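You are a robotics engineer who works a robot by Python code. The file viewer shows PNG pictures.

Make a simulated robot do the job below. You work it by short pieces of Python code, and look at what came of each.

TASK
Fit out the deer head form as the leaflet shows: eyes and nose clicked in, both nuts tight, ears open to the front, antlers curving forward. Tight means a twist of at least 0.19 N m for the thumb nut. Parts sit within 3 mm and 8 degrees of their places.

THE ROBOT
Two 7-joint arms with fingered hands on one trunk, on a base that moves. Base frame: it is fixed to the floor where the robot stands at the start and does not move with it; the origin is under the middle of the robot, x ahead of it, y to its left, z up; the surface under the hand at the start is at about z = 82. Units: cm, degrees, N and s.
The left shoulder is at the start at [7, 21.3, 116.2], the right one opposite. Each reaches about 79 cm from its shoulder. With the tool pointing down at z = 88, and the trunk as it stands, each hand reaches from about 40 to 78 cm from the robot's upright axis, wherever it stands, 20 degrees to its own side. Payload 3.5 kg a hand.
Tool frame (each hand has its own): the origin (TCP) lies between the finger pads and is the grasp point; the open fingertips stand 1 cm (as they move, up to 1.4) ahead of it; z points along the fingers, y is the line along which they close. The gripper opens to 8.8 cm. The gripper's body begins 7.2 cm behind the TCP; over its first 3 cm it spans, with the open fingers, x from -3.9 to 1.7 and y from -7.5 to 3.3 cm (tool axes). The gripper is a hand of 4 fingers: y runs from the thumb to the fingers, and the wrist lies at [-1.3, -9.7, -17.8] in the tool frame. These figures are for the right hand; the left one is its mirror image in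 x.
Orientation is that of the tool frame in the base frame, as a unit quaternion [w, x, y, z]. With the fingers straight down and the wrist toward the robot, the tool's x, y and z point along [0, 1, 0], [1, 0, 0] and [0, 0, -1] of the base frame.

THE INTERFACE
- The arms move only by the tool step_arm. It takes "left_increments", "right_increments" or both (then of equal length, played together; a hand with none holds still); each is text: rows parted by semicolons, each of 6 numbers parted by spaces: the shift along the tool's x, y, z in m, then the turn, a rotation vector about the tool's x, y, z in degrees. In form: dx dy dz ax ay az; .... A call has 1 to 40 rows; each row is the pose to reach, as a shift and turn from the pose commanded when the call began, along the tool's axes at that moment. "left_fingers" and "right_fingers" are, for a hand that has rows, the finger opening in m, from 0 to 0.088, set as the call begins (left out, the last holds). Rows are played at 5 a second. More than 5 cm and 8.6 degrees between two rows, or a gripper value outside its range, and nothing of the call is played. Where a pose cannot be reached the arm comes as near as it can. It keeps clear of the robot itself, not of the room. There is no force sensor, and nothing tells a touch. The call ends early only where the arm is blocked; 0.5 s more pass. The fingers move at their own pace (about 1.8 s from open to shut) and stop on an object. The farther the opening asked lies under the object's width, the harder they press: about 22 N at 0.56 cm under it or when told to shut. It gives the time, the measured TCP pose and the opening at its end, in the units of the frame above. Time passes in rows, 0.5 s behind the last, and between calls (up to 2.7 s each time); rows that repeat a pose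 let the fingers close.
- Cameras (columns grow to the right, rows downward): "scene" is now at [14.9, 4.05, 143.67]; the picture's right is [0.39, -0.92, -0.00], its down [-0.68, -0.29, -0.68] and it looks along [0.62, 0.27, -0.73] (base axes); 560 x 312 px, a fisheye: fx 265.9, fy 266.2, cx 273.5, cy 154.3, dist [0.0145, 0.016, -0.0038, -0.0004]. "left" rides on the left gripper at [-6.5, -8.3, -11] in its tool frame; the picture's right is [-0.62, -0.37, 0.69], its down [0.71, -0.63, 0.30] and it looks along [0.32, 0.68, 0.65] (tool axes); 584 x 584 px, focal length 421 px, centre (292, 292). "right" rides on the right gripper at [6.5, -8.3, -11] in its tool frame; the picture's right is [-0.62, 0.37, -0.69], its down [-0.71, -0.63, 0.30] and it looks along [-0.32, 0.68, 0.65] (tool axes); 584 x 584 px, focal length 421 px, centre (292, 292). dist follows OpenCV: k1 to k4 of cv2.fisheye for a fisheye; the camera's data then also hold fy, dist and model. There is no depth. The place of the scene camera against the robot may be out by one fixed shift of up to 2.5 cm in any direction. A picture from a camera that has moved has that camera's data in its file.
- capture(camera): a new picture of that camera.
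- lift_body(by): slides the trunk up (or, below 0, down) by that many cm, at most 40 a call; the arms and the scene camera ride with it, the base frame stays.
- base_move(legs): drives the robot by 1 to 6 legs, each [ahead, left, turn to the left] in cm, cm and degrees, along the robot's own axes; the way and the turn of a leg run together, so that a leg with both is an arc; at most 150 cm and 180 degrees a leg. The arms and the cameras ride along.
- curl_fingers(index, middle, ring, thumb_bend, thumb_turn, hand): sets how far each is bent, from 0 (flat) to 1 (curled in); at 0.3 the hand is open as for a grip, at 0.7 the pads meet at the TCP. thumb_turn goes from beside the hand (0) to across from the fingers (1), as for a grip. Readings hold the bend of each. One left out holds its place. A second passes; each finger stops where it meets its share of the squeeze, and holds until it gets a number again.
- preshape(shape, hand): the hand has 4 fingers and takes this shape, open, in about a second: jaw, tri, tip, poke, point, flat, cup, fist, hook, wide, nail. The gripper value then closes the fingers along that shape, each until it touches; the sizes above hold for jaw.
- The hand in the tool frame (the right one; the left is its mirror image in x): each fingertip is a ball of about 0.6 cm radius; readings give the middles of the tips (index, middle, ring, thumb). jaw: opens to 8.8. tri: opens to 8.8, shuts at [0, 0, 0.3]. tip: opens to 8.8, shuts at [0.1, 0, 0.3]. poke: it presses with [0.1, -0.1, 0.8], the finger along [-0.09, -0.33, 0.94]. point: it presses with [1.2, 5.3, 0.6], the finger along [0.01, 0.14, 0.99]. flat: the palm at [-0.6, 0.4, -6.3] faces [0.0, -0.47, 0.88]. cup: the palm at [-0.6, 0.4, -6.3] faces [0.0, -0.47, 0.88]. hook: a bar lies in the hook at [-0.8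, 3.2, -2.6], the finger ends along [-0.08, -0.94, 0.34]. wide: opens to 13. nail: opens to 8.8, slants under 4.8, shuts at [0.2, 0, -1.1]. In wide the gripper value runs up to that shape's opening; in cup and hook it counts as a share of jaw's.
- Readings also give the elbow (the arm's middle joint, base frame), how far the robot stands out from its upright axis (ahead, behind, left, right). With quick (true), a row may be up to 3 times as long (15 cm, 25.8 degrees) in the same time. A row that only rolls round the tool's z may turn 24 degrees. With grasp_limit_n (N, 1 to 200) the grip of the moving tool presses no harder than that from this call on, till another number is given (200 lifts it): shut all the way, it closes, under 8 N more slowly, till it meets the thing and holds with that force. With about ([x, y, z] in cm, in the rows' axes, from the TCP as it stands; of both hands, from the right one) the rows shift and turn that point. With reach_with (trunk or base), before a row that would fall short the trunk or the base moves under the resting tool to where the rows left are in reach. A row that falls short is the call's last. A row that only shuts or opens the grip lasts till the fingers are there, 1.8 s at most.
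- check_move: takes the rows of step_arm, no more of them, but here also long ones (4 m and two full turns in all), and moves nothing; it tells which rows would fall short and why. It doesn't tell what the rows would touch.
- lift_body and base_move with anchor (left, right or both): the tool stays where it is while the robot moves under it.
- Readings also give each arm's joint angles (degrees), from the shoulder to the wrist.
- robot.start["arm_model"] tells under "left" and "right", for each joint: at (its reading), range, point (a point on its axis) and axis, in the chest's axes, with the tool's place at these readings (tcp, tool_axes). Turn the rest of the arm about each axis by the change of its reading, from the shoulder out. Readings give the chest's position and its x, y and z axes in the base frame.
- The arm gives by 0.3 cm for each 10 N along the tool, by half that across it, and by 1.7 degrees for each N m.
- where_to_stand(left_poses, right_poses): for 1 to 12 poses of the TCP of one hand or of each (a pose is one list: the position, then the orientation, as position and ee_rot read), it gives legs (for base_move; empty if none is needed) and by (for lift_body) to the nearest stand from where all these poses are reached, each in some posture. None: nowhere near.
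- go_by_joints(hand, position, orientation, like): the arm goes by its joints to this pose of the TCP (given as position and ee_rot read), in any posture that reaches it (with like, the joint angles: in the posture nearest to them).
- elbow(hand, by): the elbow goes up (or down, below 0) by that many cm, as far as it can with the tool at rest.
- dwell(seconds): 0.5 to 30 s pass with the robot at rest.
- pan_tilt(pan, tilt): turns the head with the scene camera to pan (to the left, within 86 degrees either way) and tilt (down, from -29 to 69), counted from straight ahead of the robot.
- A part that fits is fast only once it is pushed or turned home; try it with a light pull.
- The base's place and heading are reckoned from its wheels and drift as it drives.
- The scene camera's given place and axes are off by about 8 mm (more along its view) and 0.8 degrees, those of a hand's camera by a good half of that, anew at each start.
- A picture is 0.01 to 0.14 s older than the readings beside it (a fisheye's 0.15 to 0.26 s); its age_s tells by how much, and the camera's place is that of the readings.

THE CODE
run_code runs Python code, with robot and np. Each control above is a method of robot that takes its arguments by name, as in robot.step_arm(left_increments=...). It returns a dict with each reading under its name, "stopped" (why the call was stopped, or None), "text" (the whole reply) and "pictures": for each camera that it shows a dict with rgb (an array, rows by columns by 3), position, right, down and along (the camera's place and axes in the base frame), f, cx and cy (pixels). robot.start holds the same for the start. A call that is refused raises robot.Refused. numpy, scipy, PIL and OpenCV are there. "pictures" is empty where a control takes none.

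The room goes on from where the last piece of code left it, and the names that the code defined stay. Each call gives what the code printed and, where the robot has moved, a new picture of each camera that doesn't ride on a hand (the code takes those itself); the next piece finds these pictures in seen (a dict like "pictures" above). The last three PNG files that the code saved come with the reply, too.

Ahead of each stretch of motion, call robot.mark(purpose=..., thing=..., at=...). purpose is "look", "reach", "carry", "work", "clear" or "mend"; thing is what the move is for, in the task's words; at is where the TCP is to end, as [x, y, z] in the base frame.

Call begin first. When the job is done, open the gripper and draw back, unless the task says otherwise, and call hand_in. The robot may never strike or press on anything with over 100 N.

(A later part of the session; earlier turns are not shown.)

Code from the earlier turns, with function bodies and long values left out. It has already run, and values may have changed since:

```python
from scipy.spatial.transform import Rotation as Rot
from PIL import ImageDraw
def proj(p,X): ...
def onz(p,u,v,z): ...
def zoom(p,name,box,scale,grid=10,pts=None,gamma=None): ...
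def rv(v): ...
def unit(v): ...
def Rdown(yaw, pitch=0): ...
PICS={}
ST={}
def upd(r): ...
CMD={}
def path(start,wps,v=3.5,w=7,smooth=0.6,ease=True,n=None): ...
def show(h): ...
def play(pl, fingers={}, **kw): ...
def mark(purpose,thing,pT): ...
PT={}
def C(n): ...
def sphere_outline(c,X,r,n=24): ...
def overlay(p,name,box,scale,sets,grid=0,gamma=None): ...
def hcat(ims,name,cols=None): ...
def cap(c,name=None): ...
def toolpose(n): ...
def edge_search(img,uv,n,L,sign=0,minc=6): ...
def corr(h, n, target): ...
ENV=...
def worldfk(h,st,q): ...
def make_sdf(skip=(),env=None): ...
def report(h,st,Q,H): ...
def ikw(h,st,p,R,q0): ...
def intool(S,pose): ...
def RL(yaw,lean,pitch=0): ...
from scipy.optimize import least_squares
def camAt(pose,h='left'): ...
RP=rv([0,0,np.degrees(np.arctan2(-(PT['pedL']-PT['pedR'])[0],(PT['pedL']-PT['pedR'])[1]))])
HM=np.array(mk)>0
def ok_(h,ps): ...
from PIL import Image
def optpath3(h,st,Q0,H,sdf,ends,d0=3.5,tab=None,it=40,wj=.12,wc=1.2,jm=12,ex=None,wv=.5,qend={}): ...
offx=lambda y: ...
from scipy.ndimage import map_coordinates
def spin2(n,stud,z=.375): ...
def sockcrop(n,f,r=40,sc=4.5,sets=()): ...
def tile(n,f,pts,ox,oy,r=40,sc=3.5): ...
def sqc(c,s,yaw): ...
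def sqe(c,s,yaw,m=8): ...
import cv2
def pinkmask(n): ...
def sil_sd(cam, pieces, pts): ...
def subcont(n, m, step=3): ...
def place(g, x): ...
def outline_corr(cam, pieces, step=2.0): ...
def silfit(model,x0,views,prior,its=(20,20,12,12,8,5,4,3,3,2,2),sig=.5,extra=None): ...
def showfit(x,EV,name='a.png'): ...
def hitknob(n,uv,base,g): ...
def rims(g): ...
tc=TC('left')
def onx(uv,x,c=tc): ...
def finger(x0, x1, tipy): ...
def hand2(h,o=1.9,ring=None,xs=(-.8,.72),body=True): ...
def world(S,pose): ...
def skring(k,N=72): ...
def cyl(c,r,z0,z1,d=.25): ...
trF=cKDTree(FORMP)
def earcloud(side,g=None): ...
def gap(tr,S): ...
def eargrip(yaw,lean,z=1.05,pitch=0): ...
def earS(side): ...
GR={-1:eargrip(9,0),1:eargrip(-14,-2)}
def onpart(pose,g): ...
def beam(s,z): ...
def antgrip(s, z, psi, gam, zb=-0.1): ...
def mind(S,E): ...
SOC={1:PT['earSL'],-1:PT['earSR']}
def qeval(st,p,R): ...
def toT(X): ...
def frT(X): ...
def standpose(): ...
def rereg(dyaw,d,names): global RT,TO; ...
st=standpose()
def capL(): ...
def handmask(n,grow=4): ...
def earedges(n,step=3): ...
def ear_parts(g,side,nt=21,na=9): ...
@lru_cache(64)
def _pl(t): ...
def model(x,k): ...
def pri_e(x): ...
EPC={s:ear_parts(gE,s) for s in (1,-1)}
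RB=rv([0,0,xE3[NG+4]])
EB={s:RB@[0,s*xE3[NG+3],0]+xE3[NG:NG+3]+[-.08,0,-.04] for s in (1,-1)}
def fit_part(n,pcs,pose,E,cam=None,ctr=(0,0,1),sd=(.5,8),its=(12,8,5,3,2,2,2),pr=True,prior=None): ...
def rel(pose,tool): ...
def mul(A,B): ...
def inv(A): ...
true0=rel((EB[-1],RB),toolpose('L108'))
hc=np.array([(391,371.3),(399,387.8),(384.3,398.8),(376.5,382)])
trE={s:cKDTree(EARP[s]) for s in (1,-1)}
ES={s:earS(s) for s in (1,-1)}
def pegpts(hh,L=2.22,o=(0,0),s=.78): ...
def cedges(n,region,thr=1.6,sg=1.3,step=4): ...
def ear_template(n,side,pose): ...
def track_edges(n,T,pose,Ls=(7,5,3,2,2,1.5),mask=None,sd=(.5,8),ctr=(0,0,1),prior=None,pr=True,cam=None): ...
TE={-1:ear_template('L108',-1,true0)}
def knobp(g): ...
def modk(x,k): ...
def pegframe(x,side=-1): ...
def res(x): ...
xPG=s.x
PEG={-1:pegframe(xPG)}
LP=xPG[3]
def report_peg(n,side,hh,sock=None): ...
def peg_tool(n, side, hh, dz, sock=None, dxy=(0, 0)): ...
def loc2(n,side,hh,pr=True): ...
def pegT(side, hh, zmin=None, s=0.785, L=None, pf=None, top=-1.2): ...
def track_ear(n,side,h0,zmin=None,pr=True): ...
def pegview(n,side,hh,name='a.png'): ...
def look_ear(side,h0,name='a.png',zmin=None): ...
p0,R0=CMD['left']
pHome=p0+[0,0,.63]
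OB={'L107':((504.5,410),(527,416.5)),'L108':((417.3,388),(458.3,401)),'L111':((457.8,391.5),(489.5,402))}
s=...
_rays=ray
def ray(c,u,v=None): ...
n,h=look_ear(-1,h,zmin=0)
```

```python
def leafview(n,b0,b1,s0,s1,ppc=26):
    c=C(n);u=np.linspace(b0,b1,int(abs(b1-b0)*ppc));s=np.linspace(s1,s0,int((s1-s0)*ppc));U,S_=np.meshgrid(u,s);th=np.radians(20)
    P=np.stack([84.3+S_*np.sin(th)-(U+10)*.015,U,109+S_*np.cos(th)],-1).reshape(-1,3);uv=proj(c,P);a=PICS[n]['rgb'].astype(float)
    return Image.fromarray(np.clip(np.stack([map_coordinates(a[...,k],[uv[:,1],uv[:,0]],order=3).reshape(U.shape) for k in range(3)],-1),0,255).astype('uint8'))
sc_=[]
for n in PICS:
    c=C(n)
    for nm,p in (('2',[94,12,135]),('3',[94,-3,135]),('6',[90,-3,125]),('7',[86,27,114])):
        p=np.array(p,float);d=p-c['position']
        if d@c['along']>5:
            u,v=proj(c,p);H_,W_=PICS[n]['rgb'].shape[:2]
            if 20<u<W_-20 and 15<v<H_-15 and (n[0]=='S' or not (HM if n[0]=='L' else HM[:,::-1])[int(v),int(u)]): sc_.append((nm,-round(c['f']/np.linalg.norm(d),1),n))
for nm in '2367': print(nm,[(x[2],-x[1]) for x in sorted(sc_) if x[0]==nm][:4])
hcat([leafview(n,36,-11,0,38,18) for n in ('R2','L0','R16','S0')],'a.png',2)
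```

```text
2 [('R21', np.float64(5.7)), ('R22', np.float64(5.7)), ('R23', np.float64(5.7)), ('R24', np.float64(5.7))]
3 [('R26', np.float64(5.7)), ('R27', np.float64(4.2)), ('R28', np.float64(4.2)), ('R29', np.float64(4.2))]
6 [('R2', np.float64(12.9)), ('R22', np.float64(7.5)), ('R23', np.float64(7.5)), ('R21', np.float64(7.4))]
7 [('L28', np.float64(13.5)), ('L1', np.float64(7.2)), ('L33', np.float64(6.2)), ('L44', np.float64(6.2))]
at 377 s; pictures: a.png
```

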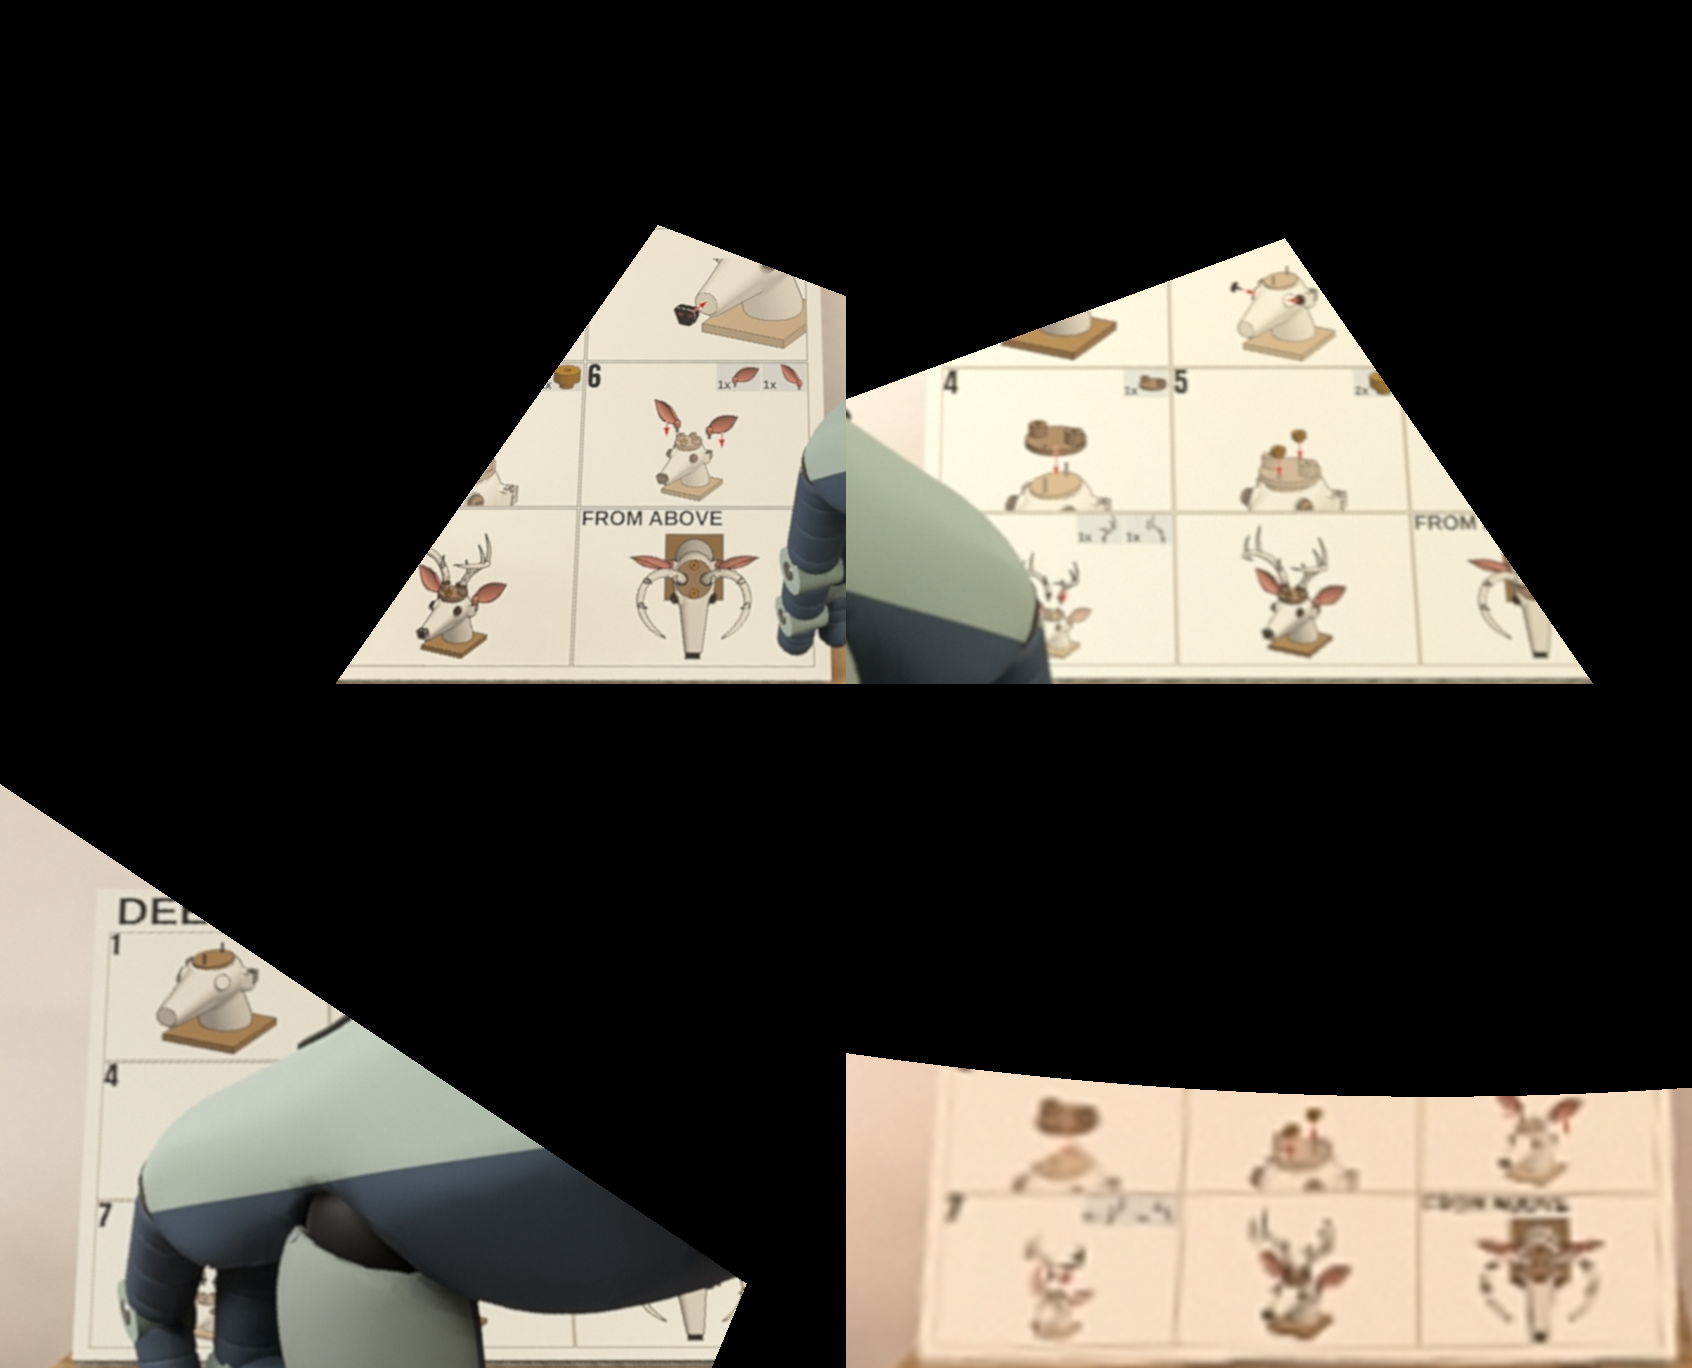

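```python
play({'left':[(pHome+[0,0,z],R0) for z in (-.05,-.55,-.95)]})
n,h=look_ear(-1,h,zmin=0)
```

```text
left at [ 77.79 -36.97 101.06] err [0.17 0.16 0.85] rot err [-0.17 -0.88  0.22] open 1.81 q [110.8, -10.5, -20.5, 54.5, 4.6, -24.7, 47.6]
L119 336 of 441 med 0.24 sd [0.   0.01 0.01 0.1  0.05 0.05]
   moved in hand [0.   0.01 0.13] [-0.  -0.4 -0. ] [[-0.81, 2.22, 0.66], [1.09, 1.78, 0.66], [2.35, 5.26, -0.05], [0.04, -0.99, 0.41]]
   socket edges 0 shift [0. 0. 0.]
   tip-socket [-0.03  0.01 -2.13] base-socket [-0.04 -0.06  0.33] rot [ 1.6 -0.2  0.1] tool-cmd [ 0.28 -0.09  0.98]
at 378 s; pictures: scene, a.png
```

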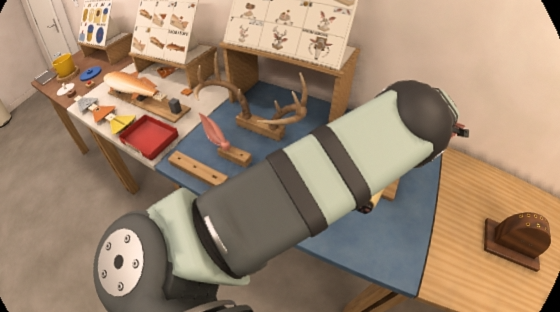

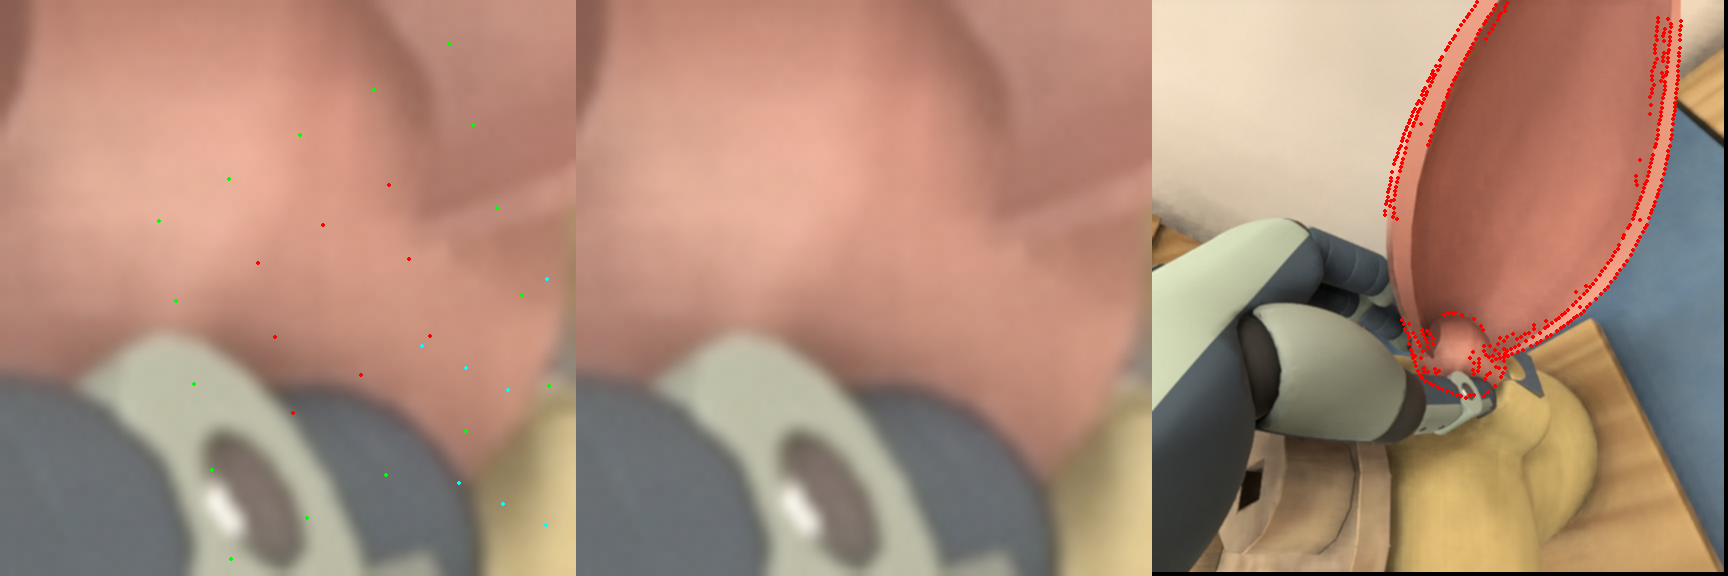

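```python
mark('clear','ear',[77.8,-37,110])
play({'left':[(pHome+[0,0,-.12],R0)]})
r=upd(robot.curl_fingers(index=.45,middle=.45,thumb_bend=.5,hand='left'));print(ST['left_bend'],ST['left_fingertips'],ST['time'])
n,h=look_ear(-1,h,zmin=0)
ENV['earR']=world(ES[-1],(SOC[-1]+[0,0,.27],RP))
q_now=np.array(ST['left_joint angles']);H2=hand2('left',2.9,5)[::2]
gp=onpart((EB[1],RB),GR[1]);pre=(gp[0]+[0,0,3.2],gp[1]);c0=CMD['left']
w=[(c0[0]+[0,0,5],c0[1]),(np.array([74,-32,111.]),Rdown(8)),(np.array([62,-8,110.]),Rdown(-5)),(np.array([58,10,105.]),Rdown(-12)),(np.array([59,14.5,96.]),RL(-13,-4)),pre]
ps=path(w[0],w[1:],n=21,ease=False);Q0=[ikw('left',st,*w[0],q_now)]
for p,R in ps: q=Q0[-1].copy();q[0]=min(q[0],155);Q0.append(ikw('left',st,p,R,q))
n_=len(Q0);Q8=optpath3('left',st,Q0,H2,make_sdf(('table','earblk','earL','earR')),{0:(*w[0],30,15),n_-1:(*pre,30,15),n_-2:(pre[0]+[-.2,-.8,3],pre[1],8,4)},d0=3.8,it=40,qend={0:Q0[0]},ex=lambda k,q,p,R:R[:2,2]*6)
report('left',st,Q8,H2)
```

```text
left at [ 78.03 -37.01 101.1 ] err [0.4  0.12 0.06] rot err [-0.22 -0.47  0.1 ] open 2.01 q [111.3, -10.4, -20.4, 54.7, 4.5, -25.2, 47.4]
[0.43, 0.45, 0.27, 0.47, 1.0] [[-0.46, 3.49, 0.45], [0.93, 3.3, 0.41], [2.35, 5.26, -0.05], [0.6, -2.77, 0.2]] 379.6
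L120 278 of 441 med 0.18 sd [0.   0.01 0.01 0.09 0.04 0.06]
   moved in hand [ 0.06 -0.06  0.11] [ 0.6 -2.6 -0.4] [[-0.46, 3.49, 0.45], [0.93, 3.3, 0.41], [2.35, 5.26, -0.05], [0.6, -2.77, 0.2]]
   socket edges 0 shift [0. 0. 0.]
   tip-socket [ 0.12 -0.06 -2.11] base-socket [ 0.03 -0.15  0.35] rot [ 2.1 -2.  -0.3] tool-cmd [ 0.3  -0.12  0.06]
[ 77.6 -37.1 106.1] [15.  4.  5.] earR 1.1 low 105.4 [116. -11. -21.  55.   3. -30.  46.]
[ 76.7 -35.6 109.1] [13.  3.  3.] top 2.8 low 108.4 [122. -10. -21.  59.  -0. -32.  43.]
[ 76.  -33.4 111.2] [10.  2.  2.] top 4.2 low 110.5 [126.  -9. -22.  64.  -3. -32.  39.]
[ 75.2 -30.7 112.7] [8. 1. 1.] top 6.1 low 111.8 [130.  -7. -24.  68.  -6. -31.  35.]
[ 74.5 -27.7 113.7] [6. 0. 0.] top 6.8 low 112.8 [134.  -5. -26.  72.  -9. -30.  30.]
[ 73.8 -24.5 114.3] [ 5. -1. -0.] top 7.1 low 113.4 [137.  -3. -28.  77. -12. -28.  26.]
[ 73.  -21.2 114.8] [ 3. -1. -0.] top 8.2 low 113.8 [140.  -0. -30.  80. -14. -26.  21.]
[ 72.2 -17.8 115. ] [ 2. -1. -0.] leaf0 8.0 low 114.0 [142.   2. -33.  84. -17. -24.  16.]
[ 71.3 -14.4 115. ] [ 0. -1. -0.] leaf0 7.4 low 114.1 [145.   5. -36.  86. -19. -22.  11.]
[ 70.3 -11.1 114.8] [-1. -1. -0.] antR 7.7 low 113.9 [147.   8. -39.  89. -21. -21.   6.]
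[ 69.3  -7.8 114.4] [-2. -1. -0.] antR 5.1 low 113.5 [148.  12. -43.  91. -23. -20.   0.]
[ 68.2  -4.6 113.6] [-3. -0. -0.] antR 3.3 low 112.7 [150.  15. -46.  92. -25. -18.  -5.]
[ 67.2  -1.5 112.3] [-4. -0.  0.] antR 3.4 low 111.4 [151.  19. -49.  93. -27. -17. -10.]
[ 66.1   1.4 110.6] [-5. -0.  0.] antR 3.3 low 109.7 [152.  24. -51.  93. -29. -16. -16.]
[ 65.    3.9 108.6] [-7. -0.  0.] antR 5.0 low 107.7 [152.  28. -54.  93. -30. -15. -21.]
[ 63.8   6.2 106.3] [-8. -0.  0.] antR 5.1 low 105.4 [152.  33. -56.  93. -32. -14. -26.]
[ 62.7   8.3 103.9] [-9. -0.  0.] antR 5.8 low 103.0 [152.  38. -57.  92. -33. -13. -31.]
[ 61.6  10.3 101.3] [-11.  -0.  -0.] antR 7.4 low 100.4 [152.  43. -58.  90. -34. -12. -36.]
[60.7 12.  98.6] [-12.   0.  -1.] earL 7.6 low 97.7 [151.  48. -58.  88. -34. -11. -41.]
[60.  13.6 95.8] [-13.  -0.  -1.] earL 4.9 low 94.9 [150.  53. -58.  85. -34. -11. -45.]
[59.6 14.8 92.9] [-13.  -0.  -2.] earL 2.7 low 92.0 [148.  59. -55.  81. -32. -11. -48.]
[59.8 15.6 89.9] [-13.   0.  -2.] earL 1.3 low 89.0 [145.  65. -50.  77. -30. -11. -51.]
at 380 s; pictures: scene, a.png
```

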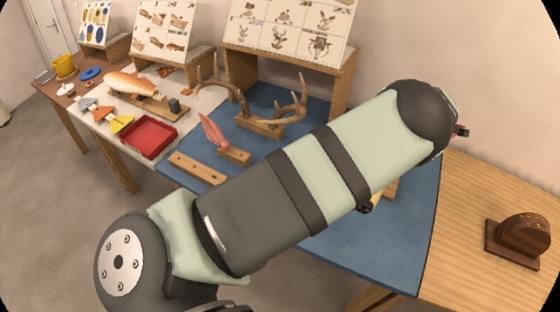

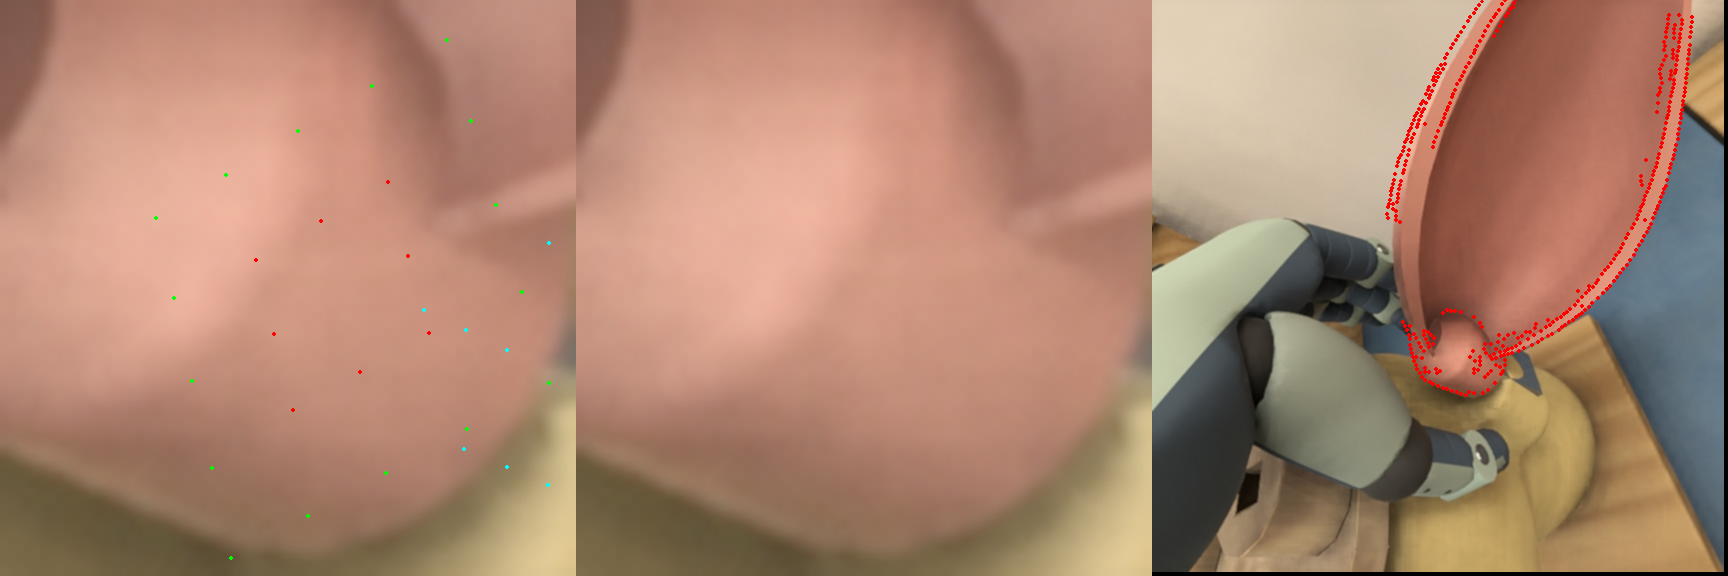

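```python
W8=[worldfk('left',st,q) for q in Q8]
mark('reach','ear',gp[0])
ps=path(CMD['left'],[w[0]]+W8[1:20],v=3.1,w=7,smooth=.4);print(len(ps));ok_('left',ps)
play({'left':ps});print(ST['left_bend'],ST['left_fingertips'])
n=capL();print(n);c=C(n)
overlay(PICS[n],'a.png',(0,0,584,584),1.8,[outline_corr(c,[P@RB.T+EB[1] for P in EPC[1]],4)[3]])
cap('scene','S39');u,v=proj(C('S39'),np.array([72,-33,100.]));zoom(PICS['S39'],'b.png',(u-60,v-50,u+70,v+70),7,0,gamma=.9)
```

```text
24
left at [60.17 13.43 95.6 ] err [ 0.19 -0.15 -0.2 ] rot err [0.04 0.04 0.06] open 4.74 q [141.0, 50.0, -59.9, 84.0, -43.5, -7.1, -38.2]
[0.45, 0.45, 0.27, 0.48, 1.0] [[-0.45, 3.28, 0.39], [0.93, 3.3, 0.41], [2.35, 5.26, -0.05], [0.6, -2.77, 0.2]]
L121
at 386 s; pictures: scene, a.png, b.png
```

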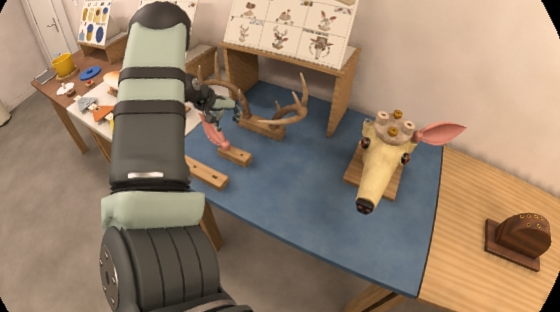

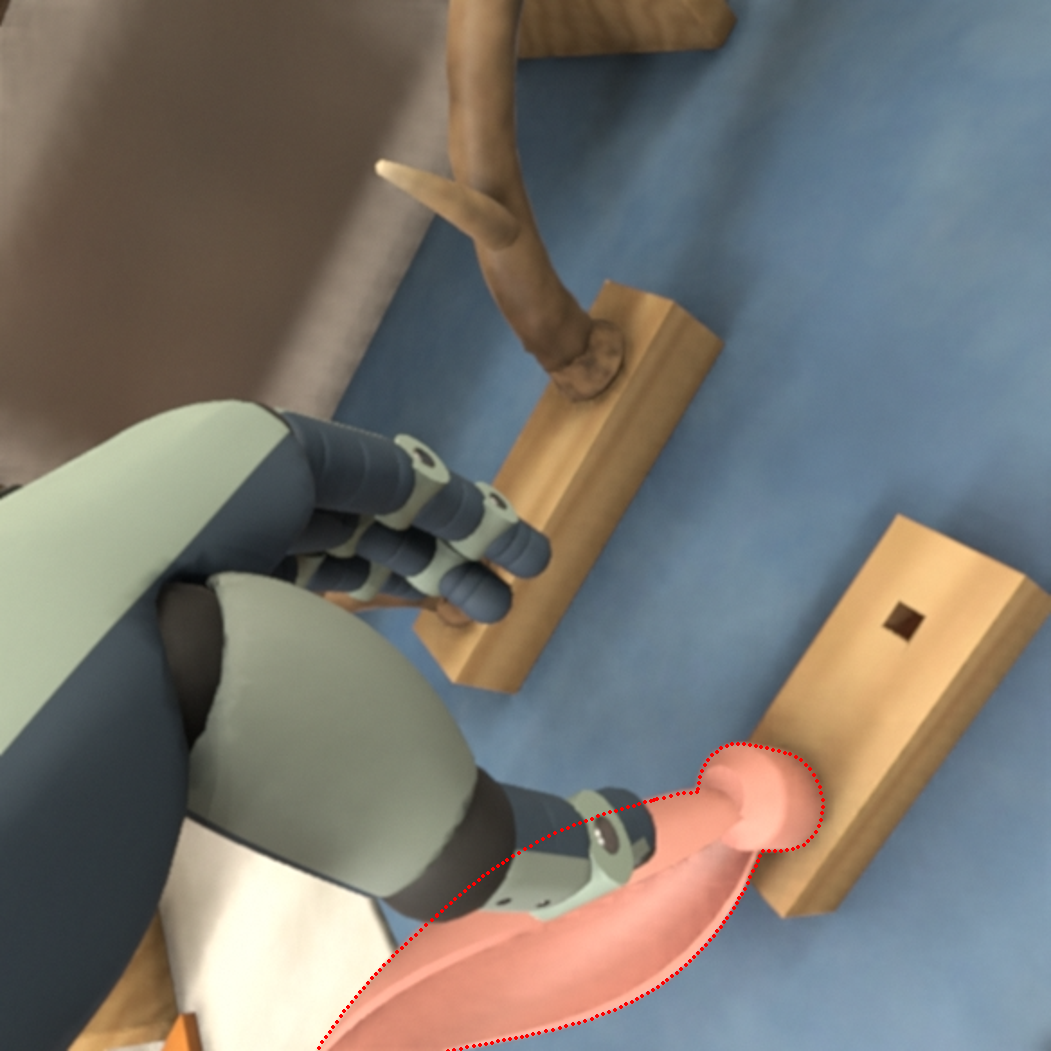

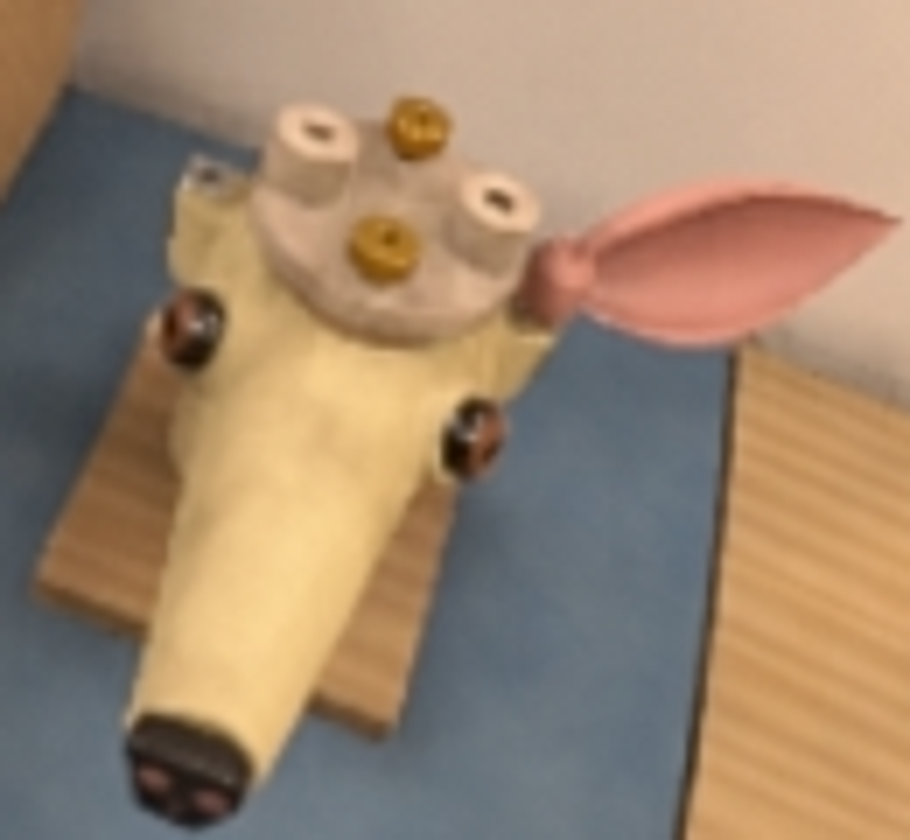

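```python
def hand3(fy,ty,tx=0,ring=5.26,xs=(-.6,.95),body=True):
    A=hand2('left',fy,ring,xs=xs,body=body);B=hand2('left',ty,ring,xs=xs,body=body);n3=sum(len(finger(*a)) for a in((-.85,xs[0],fy),(.85,xs[1],fy),(2.5,2.33,ring)));m3=sum(len(finger(*a)) for a in((-.85,xs[0],ty),(.85,xs[1],ty),(2.5,2.33,ring)))
    T=B[m3:].copy();th=(T[:,1]<0)&(T[:,2]>-4.2);T[th,0]+=tx*(T[th,2]+4.2)/4.5;return np.vstack([A[:n3],T])
def eargrip2(yaw,lean,z=1.15,x=.08,y=.4): R=RL(yaw,lean);return np.array([0,0,z])-R@[x,y,.35],R
for ln in (3,0,-3,-6):
    o=[]
    for y in (-26,-20,-14,-8):
        g=eargrip2(y,ln);Hs=[world(hand3(2.1,1.2),g),world(hand3(3.3,2.8,.6),g)]
        e=[gap(trE[1],S) for S in Hs];f=[gap(trF,np.c_[S[:,:3]@RP.T+PT['earSL']+[0,0,.27],S[:,3]])[0] for S in Hs];o.append(f'{y}: ear {e[0][0]:4.1f},{e[1][0]:4.1f} form {f[0]:4.1f},{f[1]:4.1f}')
    print('lean',ln,' | '.join(o))
g=eargrip2(-17,-3);hp=inv(g);print(hand3(2.1,1.2)[gap(trE[1],world(hand3(2.1,1.2),g))[1]])
tp=onpart((SOC[1]+[0,0,2.7],RP),g);c=camAt(tp)
overlay(PICS['L118'],'a.png',(0,150,584,584),1.6,[outline_corr(tc,[P@hp[1].T+hp[0] for P in EPC[1]],4)[3],proj(c,sqe(SOC[1],.83,1.1,3)),proj(c,cyl(PT['pedL'],1.57,104,106.15,.5)),proj(c,skring(0))])
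```

```text
lean 3 -26: ear  0.5, 0.7 form  1.1, 1.3 | -20: ear  0.5, 0.5 form  1.2, 1.6 | -14: ear  0.4, 0.4 form  1.4, 1.4 | -8: ear  0.2, 0.2 form  1.2, 1.2
lean 0 -26: ear  0.5, 0.9 form  1.0, 1.3 | -20: ear  0.7, 0.8 form  1.2, 1.4 | -14: ear  0.6, 0.6 form  1.1, 1.1 | -8: ear  0.5, 0.5 form  0.9, 0.9
lean -3 -26: ear  0.5, 1.1 form  1.0, 1.3 | -20: ear  0.7, 1.1 form  1.1, 1.1 | -14: ear  0.7, 0.9 form  0.8, 0.8 | -8: ear  0.6, 0.8 form  0.6, 0.6
lean -6 -26: ear  0.5, 1.3 form  1.0, 1.1 | -20: ear  0.7, 1.3 form  0.8, 0.8 | -14: ear  0.7, 1.2 form  0.5, 0.5 | -8: ear  0.6, 1.1 form  0.3, 0.3
[ 0.   -1.2   0.3   0.65]
at 386 s; pictures: a.png
```

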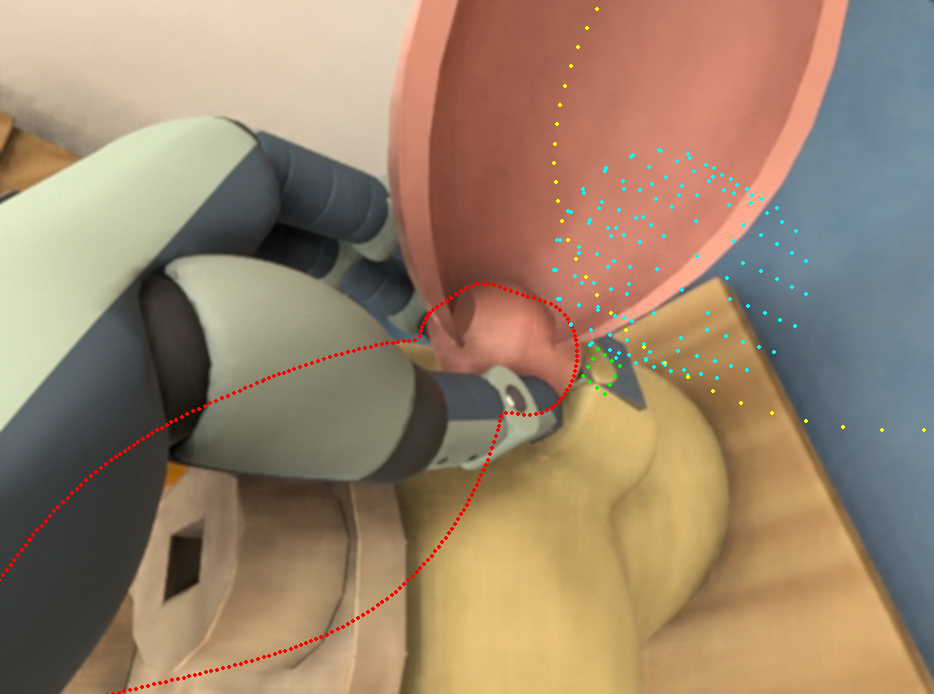

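```python
n='L121';hw=fit_part(n,EPC[1],(EB[1],RB),earedges(n),cam=C(n),sd=(.08,.3),its=(4,3,2,2));print(hw[0])
GR[1]=eargrip2(-18,-2);gp=onpart((hw[0],RB),GR[1]);tg=corr('left',n,gp)
ps=path(CMD['left'],[(tg[0]+[0,-.9,4],tg[1]),(tg[0]+[0,-.3,1.5],tg[1]),tg],v=1.7,w=4,smooth=.35);ok_('left',ps)
Ho=hand3(3.3,2.8,.6);print([round(gap(trE[1],intool(world(Ho,p),(hw[0],RB)))[0],1) for p in ps])
play({'left':ps})
n=capL();print(n);t1=rel((hw[0],RB),toolpose(n));hh=fit_part(n,EPC[1],t1,earedges(n),sd=(.15,.3),its=(5,4,3,2,2));print('knob centre in tool',(hh[0]+hh[1]@[0,0,1.15]).round(2))
overlay(PICS[n],'a.png',(0,150,584,584),2,[fit_part.uv,fit_part.E])
```

```text
L121 (129, 138, 0.19) d [ 0.08  0.05 -0.1  -0.01  0.26  0.34] sd [0.02 0.01 0.04 0.2  0.17 0.1 ]
[59.84 15.68 85.29]
[np.float64(4.0), np.float64(2.8), np.float64(2.0), np.float64(1.8), np.float64(1.6), np.float64(1.3), np.float64(0.9)]
left at [59.4  15.71 86.73] err [ 0.16 -0.08 -0.19] rot err [-0.41  0.19  0.14] open 4.74 q [125.9, 65.8, -43.0, 69.8, -41.7, -9.3, -46.9]
L122
L122 (105, 121, 0.23) d [-0.09 -0.07 -0.13  0.16  0.16 -0.02] sd [0.01 0.02 0.03 0.23 0.2  0.14]
knob centre in tool [-0.01  0.42  0.23]
at 387 s; pictures: scene, a.png
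```

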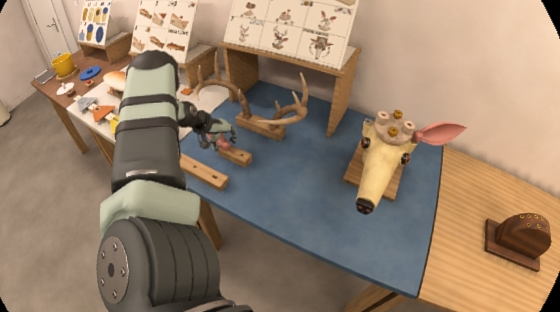

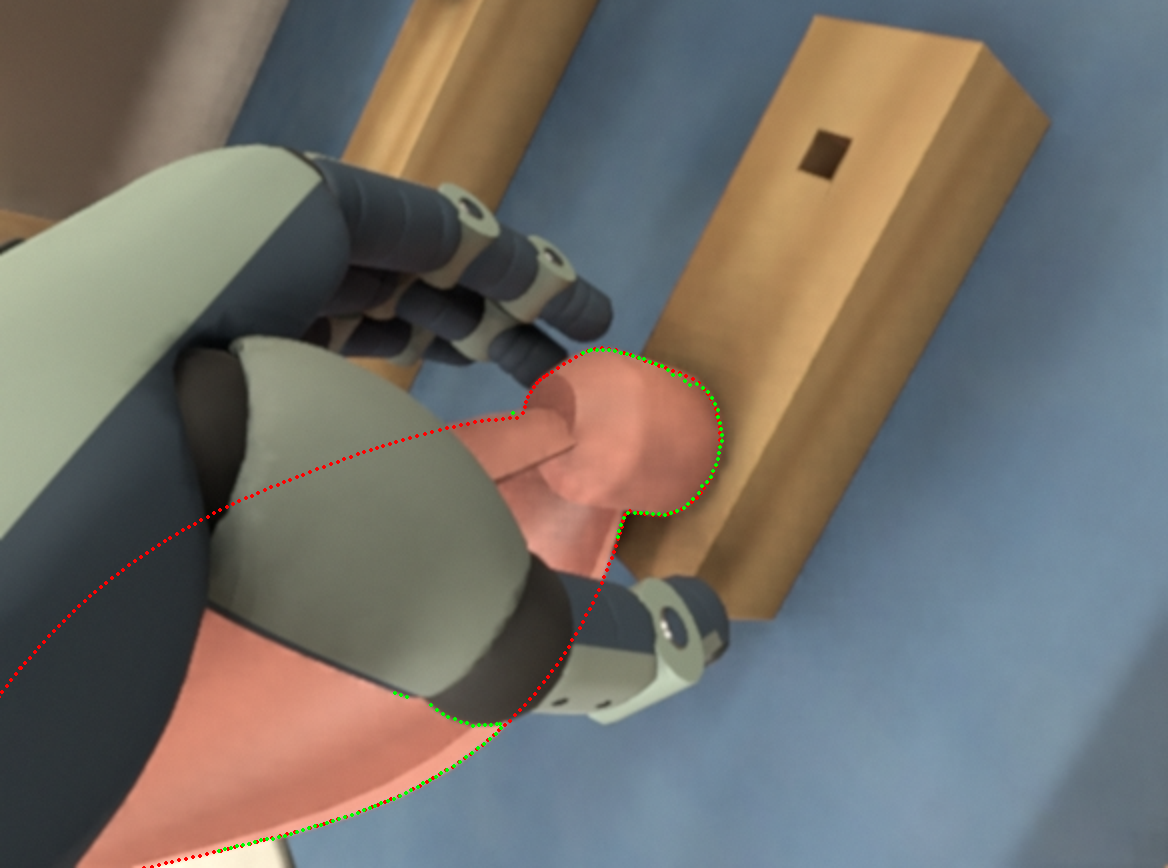

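```python
def handmask(n,grow=4):
    f=np.array(PICS[n]['st']['left_fingertips']);m=Image.new('L',(584,584));d=ImageDraw.Draw(m)
    S=hand3((f[0,1]+f[1,1])/2,-f[3,1],f[3,0],f[2,1],(f[0,0],f[1,0]),body=False)
    for sp in S:
        if (sp[:3]-tc['position'])@tc['along']>sp[3]+.5: d.polygon([tuple(x) for x in sphere_outline(tc,sp[:3],sp[3],16)],fill=255)
    d.polygon([(0,380),(108,380),(108,450),(88,520),(42,584),(0,584)],fill=255)
    return cv2.dilate((np.array(m)>0).astype('uint8'),np.ones((2*grow+1,2*grow+1)))>0
true1=hh;TE[1]=ear_template('L122',1,true1);PEG[1]=pegframe(np.r_[2.9,0,0,xPG[3:5],0,0],1);print(len(TE[1][0]),TE[1][2].sum())
im0=overlay(PICS['L122'],None,(0,280,420,584),2,[proj(tc,TE[1][0]@true1[1].T+true1[0])])
r=upd(robot.curl_fingers(index=.7,middle=.7,thumb_bend=.7,hand='left'));print(ST['left_bend'],ST['left_fingertips'],ST['left_opening'],ST['time']);show('left')
n=capL();h=track_edges(n,TE[1],true1,Ls=(9,7,5,3,2,2),sd=(.2,2));d=rel(h,true1);print(d[0].round(2),Rot.from_matrix(d[1]).as_rotvec(degrees=True).round(2))
hcat([im0,overlay(PICS[n],None,(0,280,420,584),2,[track_edges.uv])],'a.png')
```

```text
188 104
[0.51, 0.56, 0.27, 0.71, 1.0] [[-0.71, 2.37, 0.54], [1.02, 1.78, 0.67], [2.35, 5.26, -0.05], [0.18, -0.99, 0.37]] 1.96 388.6
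left at [59.23 15.89 86.89] err [-0.02  0.1  -0.03] rot err [-0.25  0.13  0.3 ] open 1.96 q [126.0, 65.7, -43.2, 69.8, -41.7, -9.3, -46.9]
L123 82 of 188 med 0.30 sd [0.02 0.02 0.03 0.21 0.11 0.11]
[-0.54 -0.3   0.43] [-4.96  8.59 -1.77]
at 389 s; pictures: scene, a.png
```

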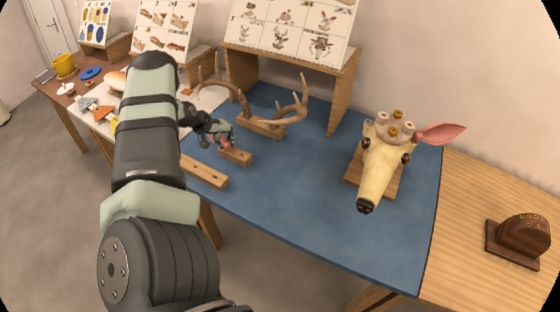

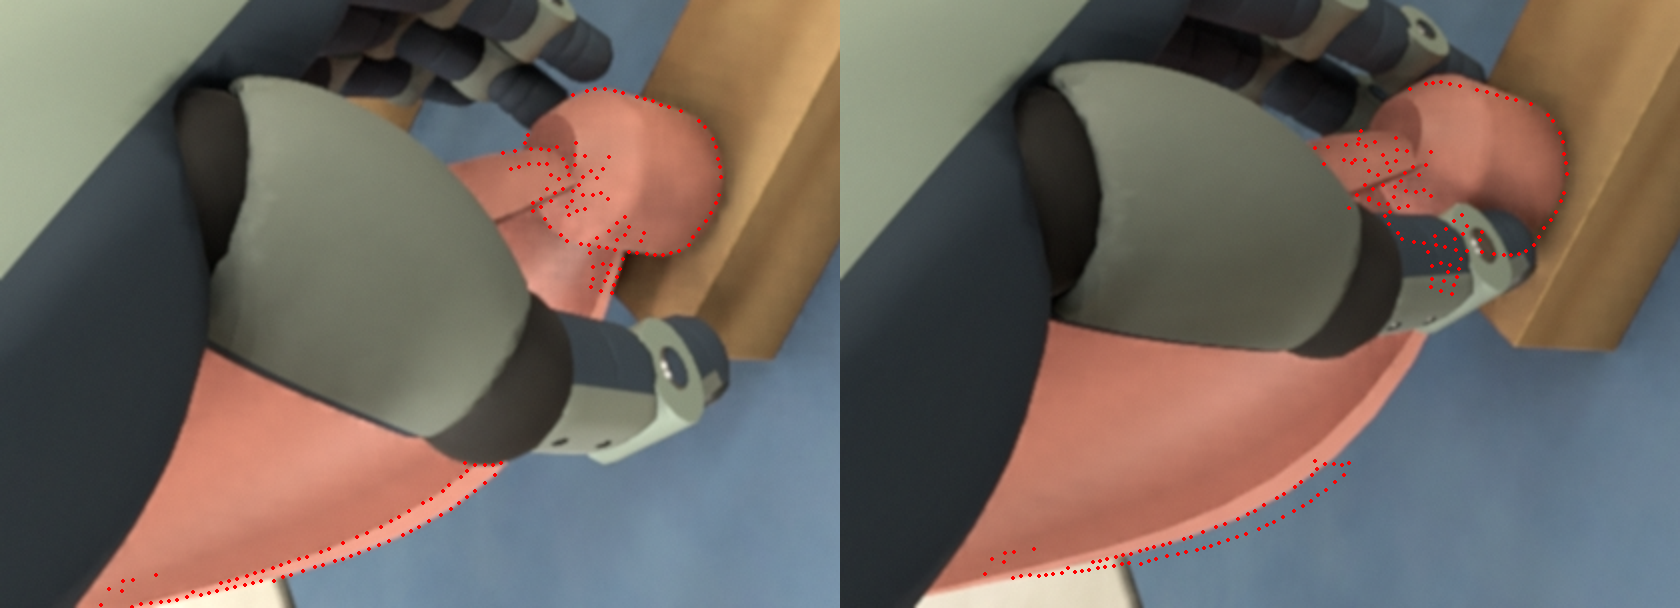

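```python
def track_sil(n,pcs,pose,extra=None,Ls=(8,6,4,3,2,2),sd=(.1,2),ctr=(0,0,1.15),mask=None,cam=None,pr=True,prior=None,inside=None,step=4,sig=.5):
    cam=cam or tc;a=PICS[n]['rgb'].astype(float);mask=handmask(n,3) if mask is None else mask;ctr=np.array(ctr,float);p0,R0=pose;c=p0+R0@ctr;V=np.vstack(pcs);Hh_,Ww=a.shape[:2]
    P=lambda x:(c+x[:3]-rv(x[3:6])@R0@ctr,rv(x[3:6])@R0);x=np.zeros(6)
    for L in Ls:
        p,R=P(x);I,J,s,uv,nn=outline_corr(cam,[Q@R.T+p for Q in pcs],step);X=V[I]*(1-s)+V[J]*s;w=np.full(len(X),sig);sil=np.ones(len(X),bool)
        if extra:
            X2,D2,w2=extra((p,R));u2=proj(cam,X2@R.T+p);t=proj(cam,(X2+D2)@R.T+p)-u2
            X,uv,nn,w,sil=np.r_[X,X2],np.r_[uv,u2],np.r_[nn,np.c_[t[:,1],-t[:,0]]/np.linalg.norm(t,axis=1)[:,None]],np.r_[w,w2],np.r_[sil,np.zeros(len(X2),bool)]
        k=(uv.min(1)>4)&(uv[:,0]<Ww-5)&(uv[:,1]<Hh_-5);X,uv,nn,w,sil=X[k],uv[k],nn[k],w[k],sil[k];iv=uv.astype(int);e,ok=edge_search(a,uv,nn,L,0,1.5);ok&=~mask[iv[:,1],iv[:,0]]
        if inside is not None: q=np.clip((e-2.5*nn).astype(int),0,[Ww-1,Hh_-1]);ok&=inside[q[:,1],q[:,0]]|~sil
        s_=least_squares(lambda x:np.r_[(((proj(cam,X@P(x)[1].T+P(x)[0])-e)*nn).sum(1)/w)[ok],x[:3]/sd[0],x[3:]/sd[1],prior(*P(x)) if prior else []],x,loss='cauchy',f_scale=max(L*.8,1.5),x_scale=[.1,.1,.1,1,1,1]);x=s_.x
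    if pr: print(n,ok.sum(),'edges, med %.2f'%np.median(np.abs(s_.fun[:ok.sum()]*w[ok])),'sd',np.sqrt(np.diag(np.linalg.pinv(s_.jac.T@s_.jac))).round(2))
    p,R=P(x);track_edges.uv=proj(cam,X[ok]@R.T+p);track_edges.e=e[ok];return p,R
def ear_extra(side,zmin=None):
    def f(pose):
        X,D,_=pegT(side,pose,zmin);return X,D,np.full(len(X),.2)
    return f
h=track_sil('L123',EPC[1],true1,sd=(.25,1),inside=pinkmask('L123'));d=rel(h,true1);print(d[0].round(2),Rot.from_matrix(d[1]).as_rotvec(degrees=True).round(2))
im0=overlay(PICS['L123'],None,(0,280,420,584),2,[track_edges.uv]);h123=h
mark('carry','ear',onpart((SOC[1],RP),GR[1])[0])
p0,R0=CMD['left'];p1=p0+R0@[0,-.33,0];play({'left':[(p1+[0,0,z],R0) for z in (.05,.6,1.4,2.3,3.0,3.3)]})
print(ST['left_bend'],ST['left_fingertips'])
n=capL();h=track_sil(n,EPC[1],h123,sd=(.15,3),inside=pinkmask(n));d=rel(h,true1);print(d[0].round(2),Rot.from_matrix(d[1]).as_rotvec(degrees=True).round(2))
hp=mul(h,PEG[1]);hcat([im0,overlay(PICS[n],None,(0,280,420,584),2,[track_edges.uv]),overlay(PICS[n],None,(330,330,410,410),7.5,[proj(tc,pegpts(hp,LP))],grid=5)],'a.png',2)
```

```text
L123 90 edges, med 0.03 sd [0.03 0.06 0.09 0.36 0.45 0.45]
[-0.15 -0.29  0.26] [ 0.48  1.16 -1.1 ]
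left at [59.13 15.94 90.24] err [0.2  0.05 0.02] rot err [-0.41  0.18  0.3 ] open 2.1 q [132.6, 61.1, -52.9, 73.6, -45.6, -9.1, -44.2]
[0.55, 0.63, 0.27, 0.64, 1.0] [[-0.59, 1.96, 0.61], [0.93, 1.22, 0.46], [2.35, 5.26, -0.05], [0.22, -1.52, 0.27]]
L124 84 edges, med 0.29 sd [0.03 0.06 0.09 0.38 0.55 0.37]
[-0.82 -0.6   0.73] [-2.85 -5.62 -6.38]
at 390 s; pictures: scene, a.png
```

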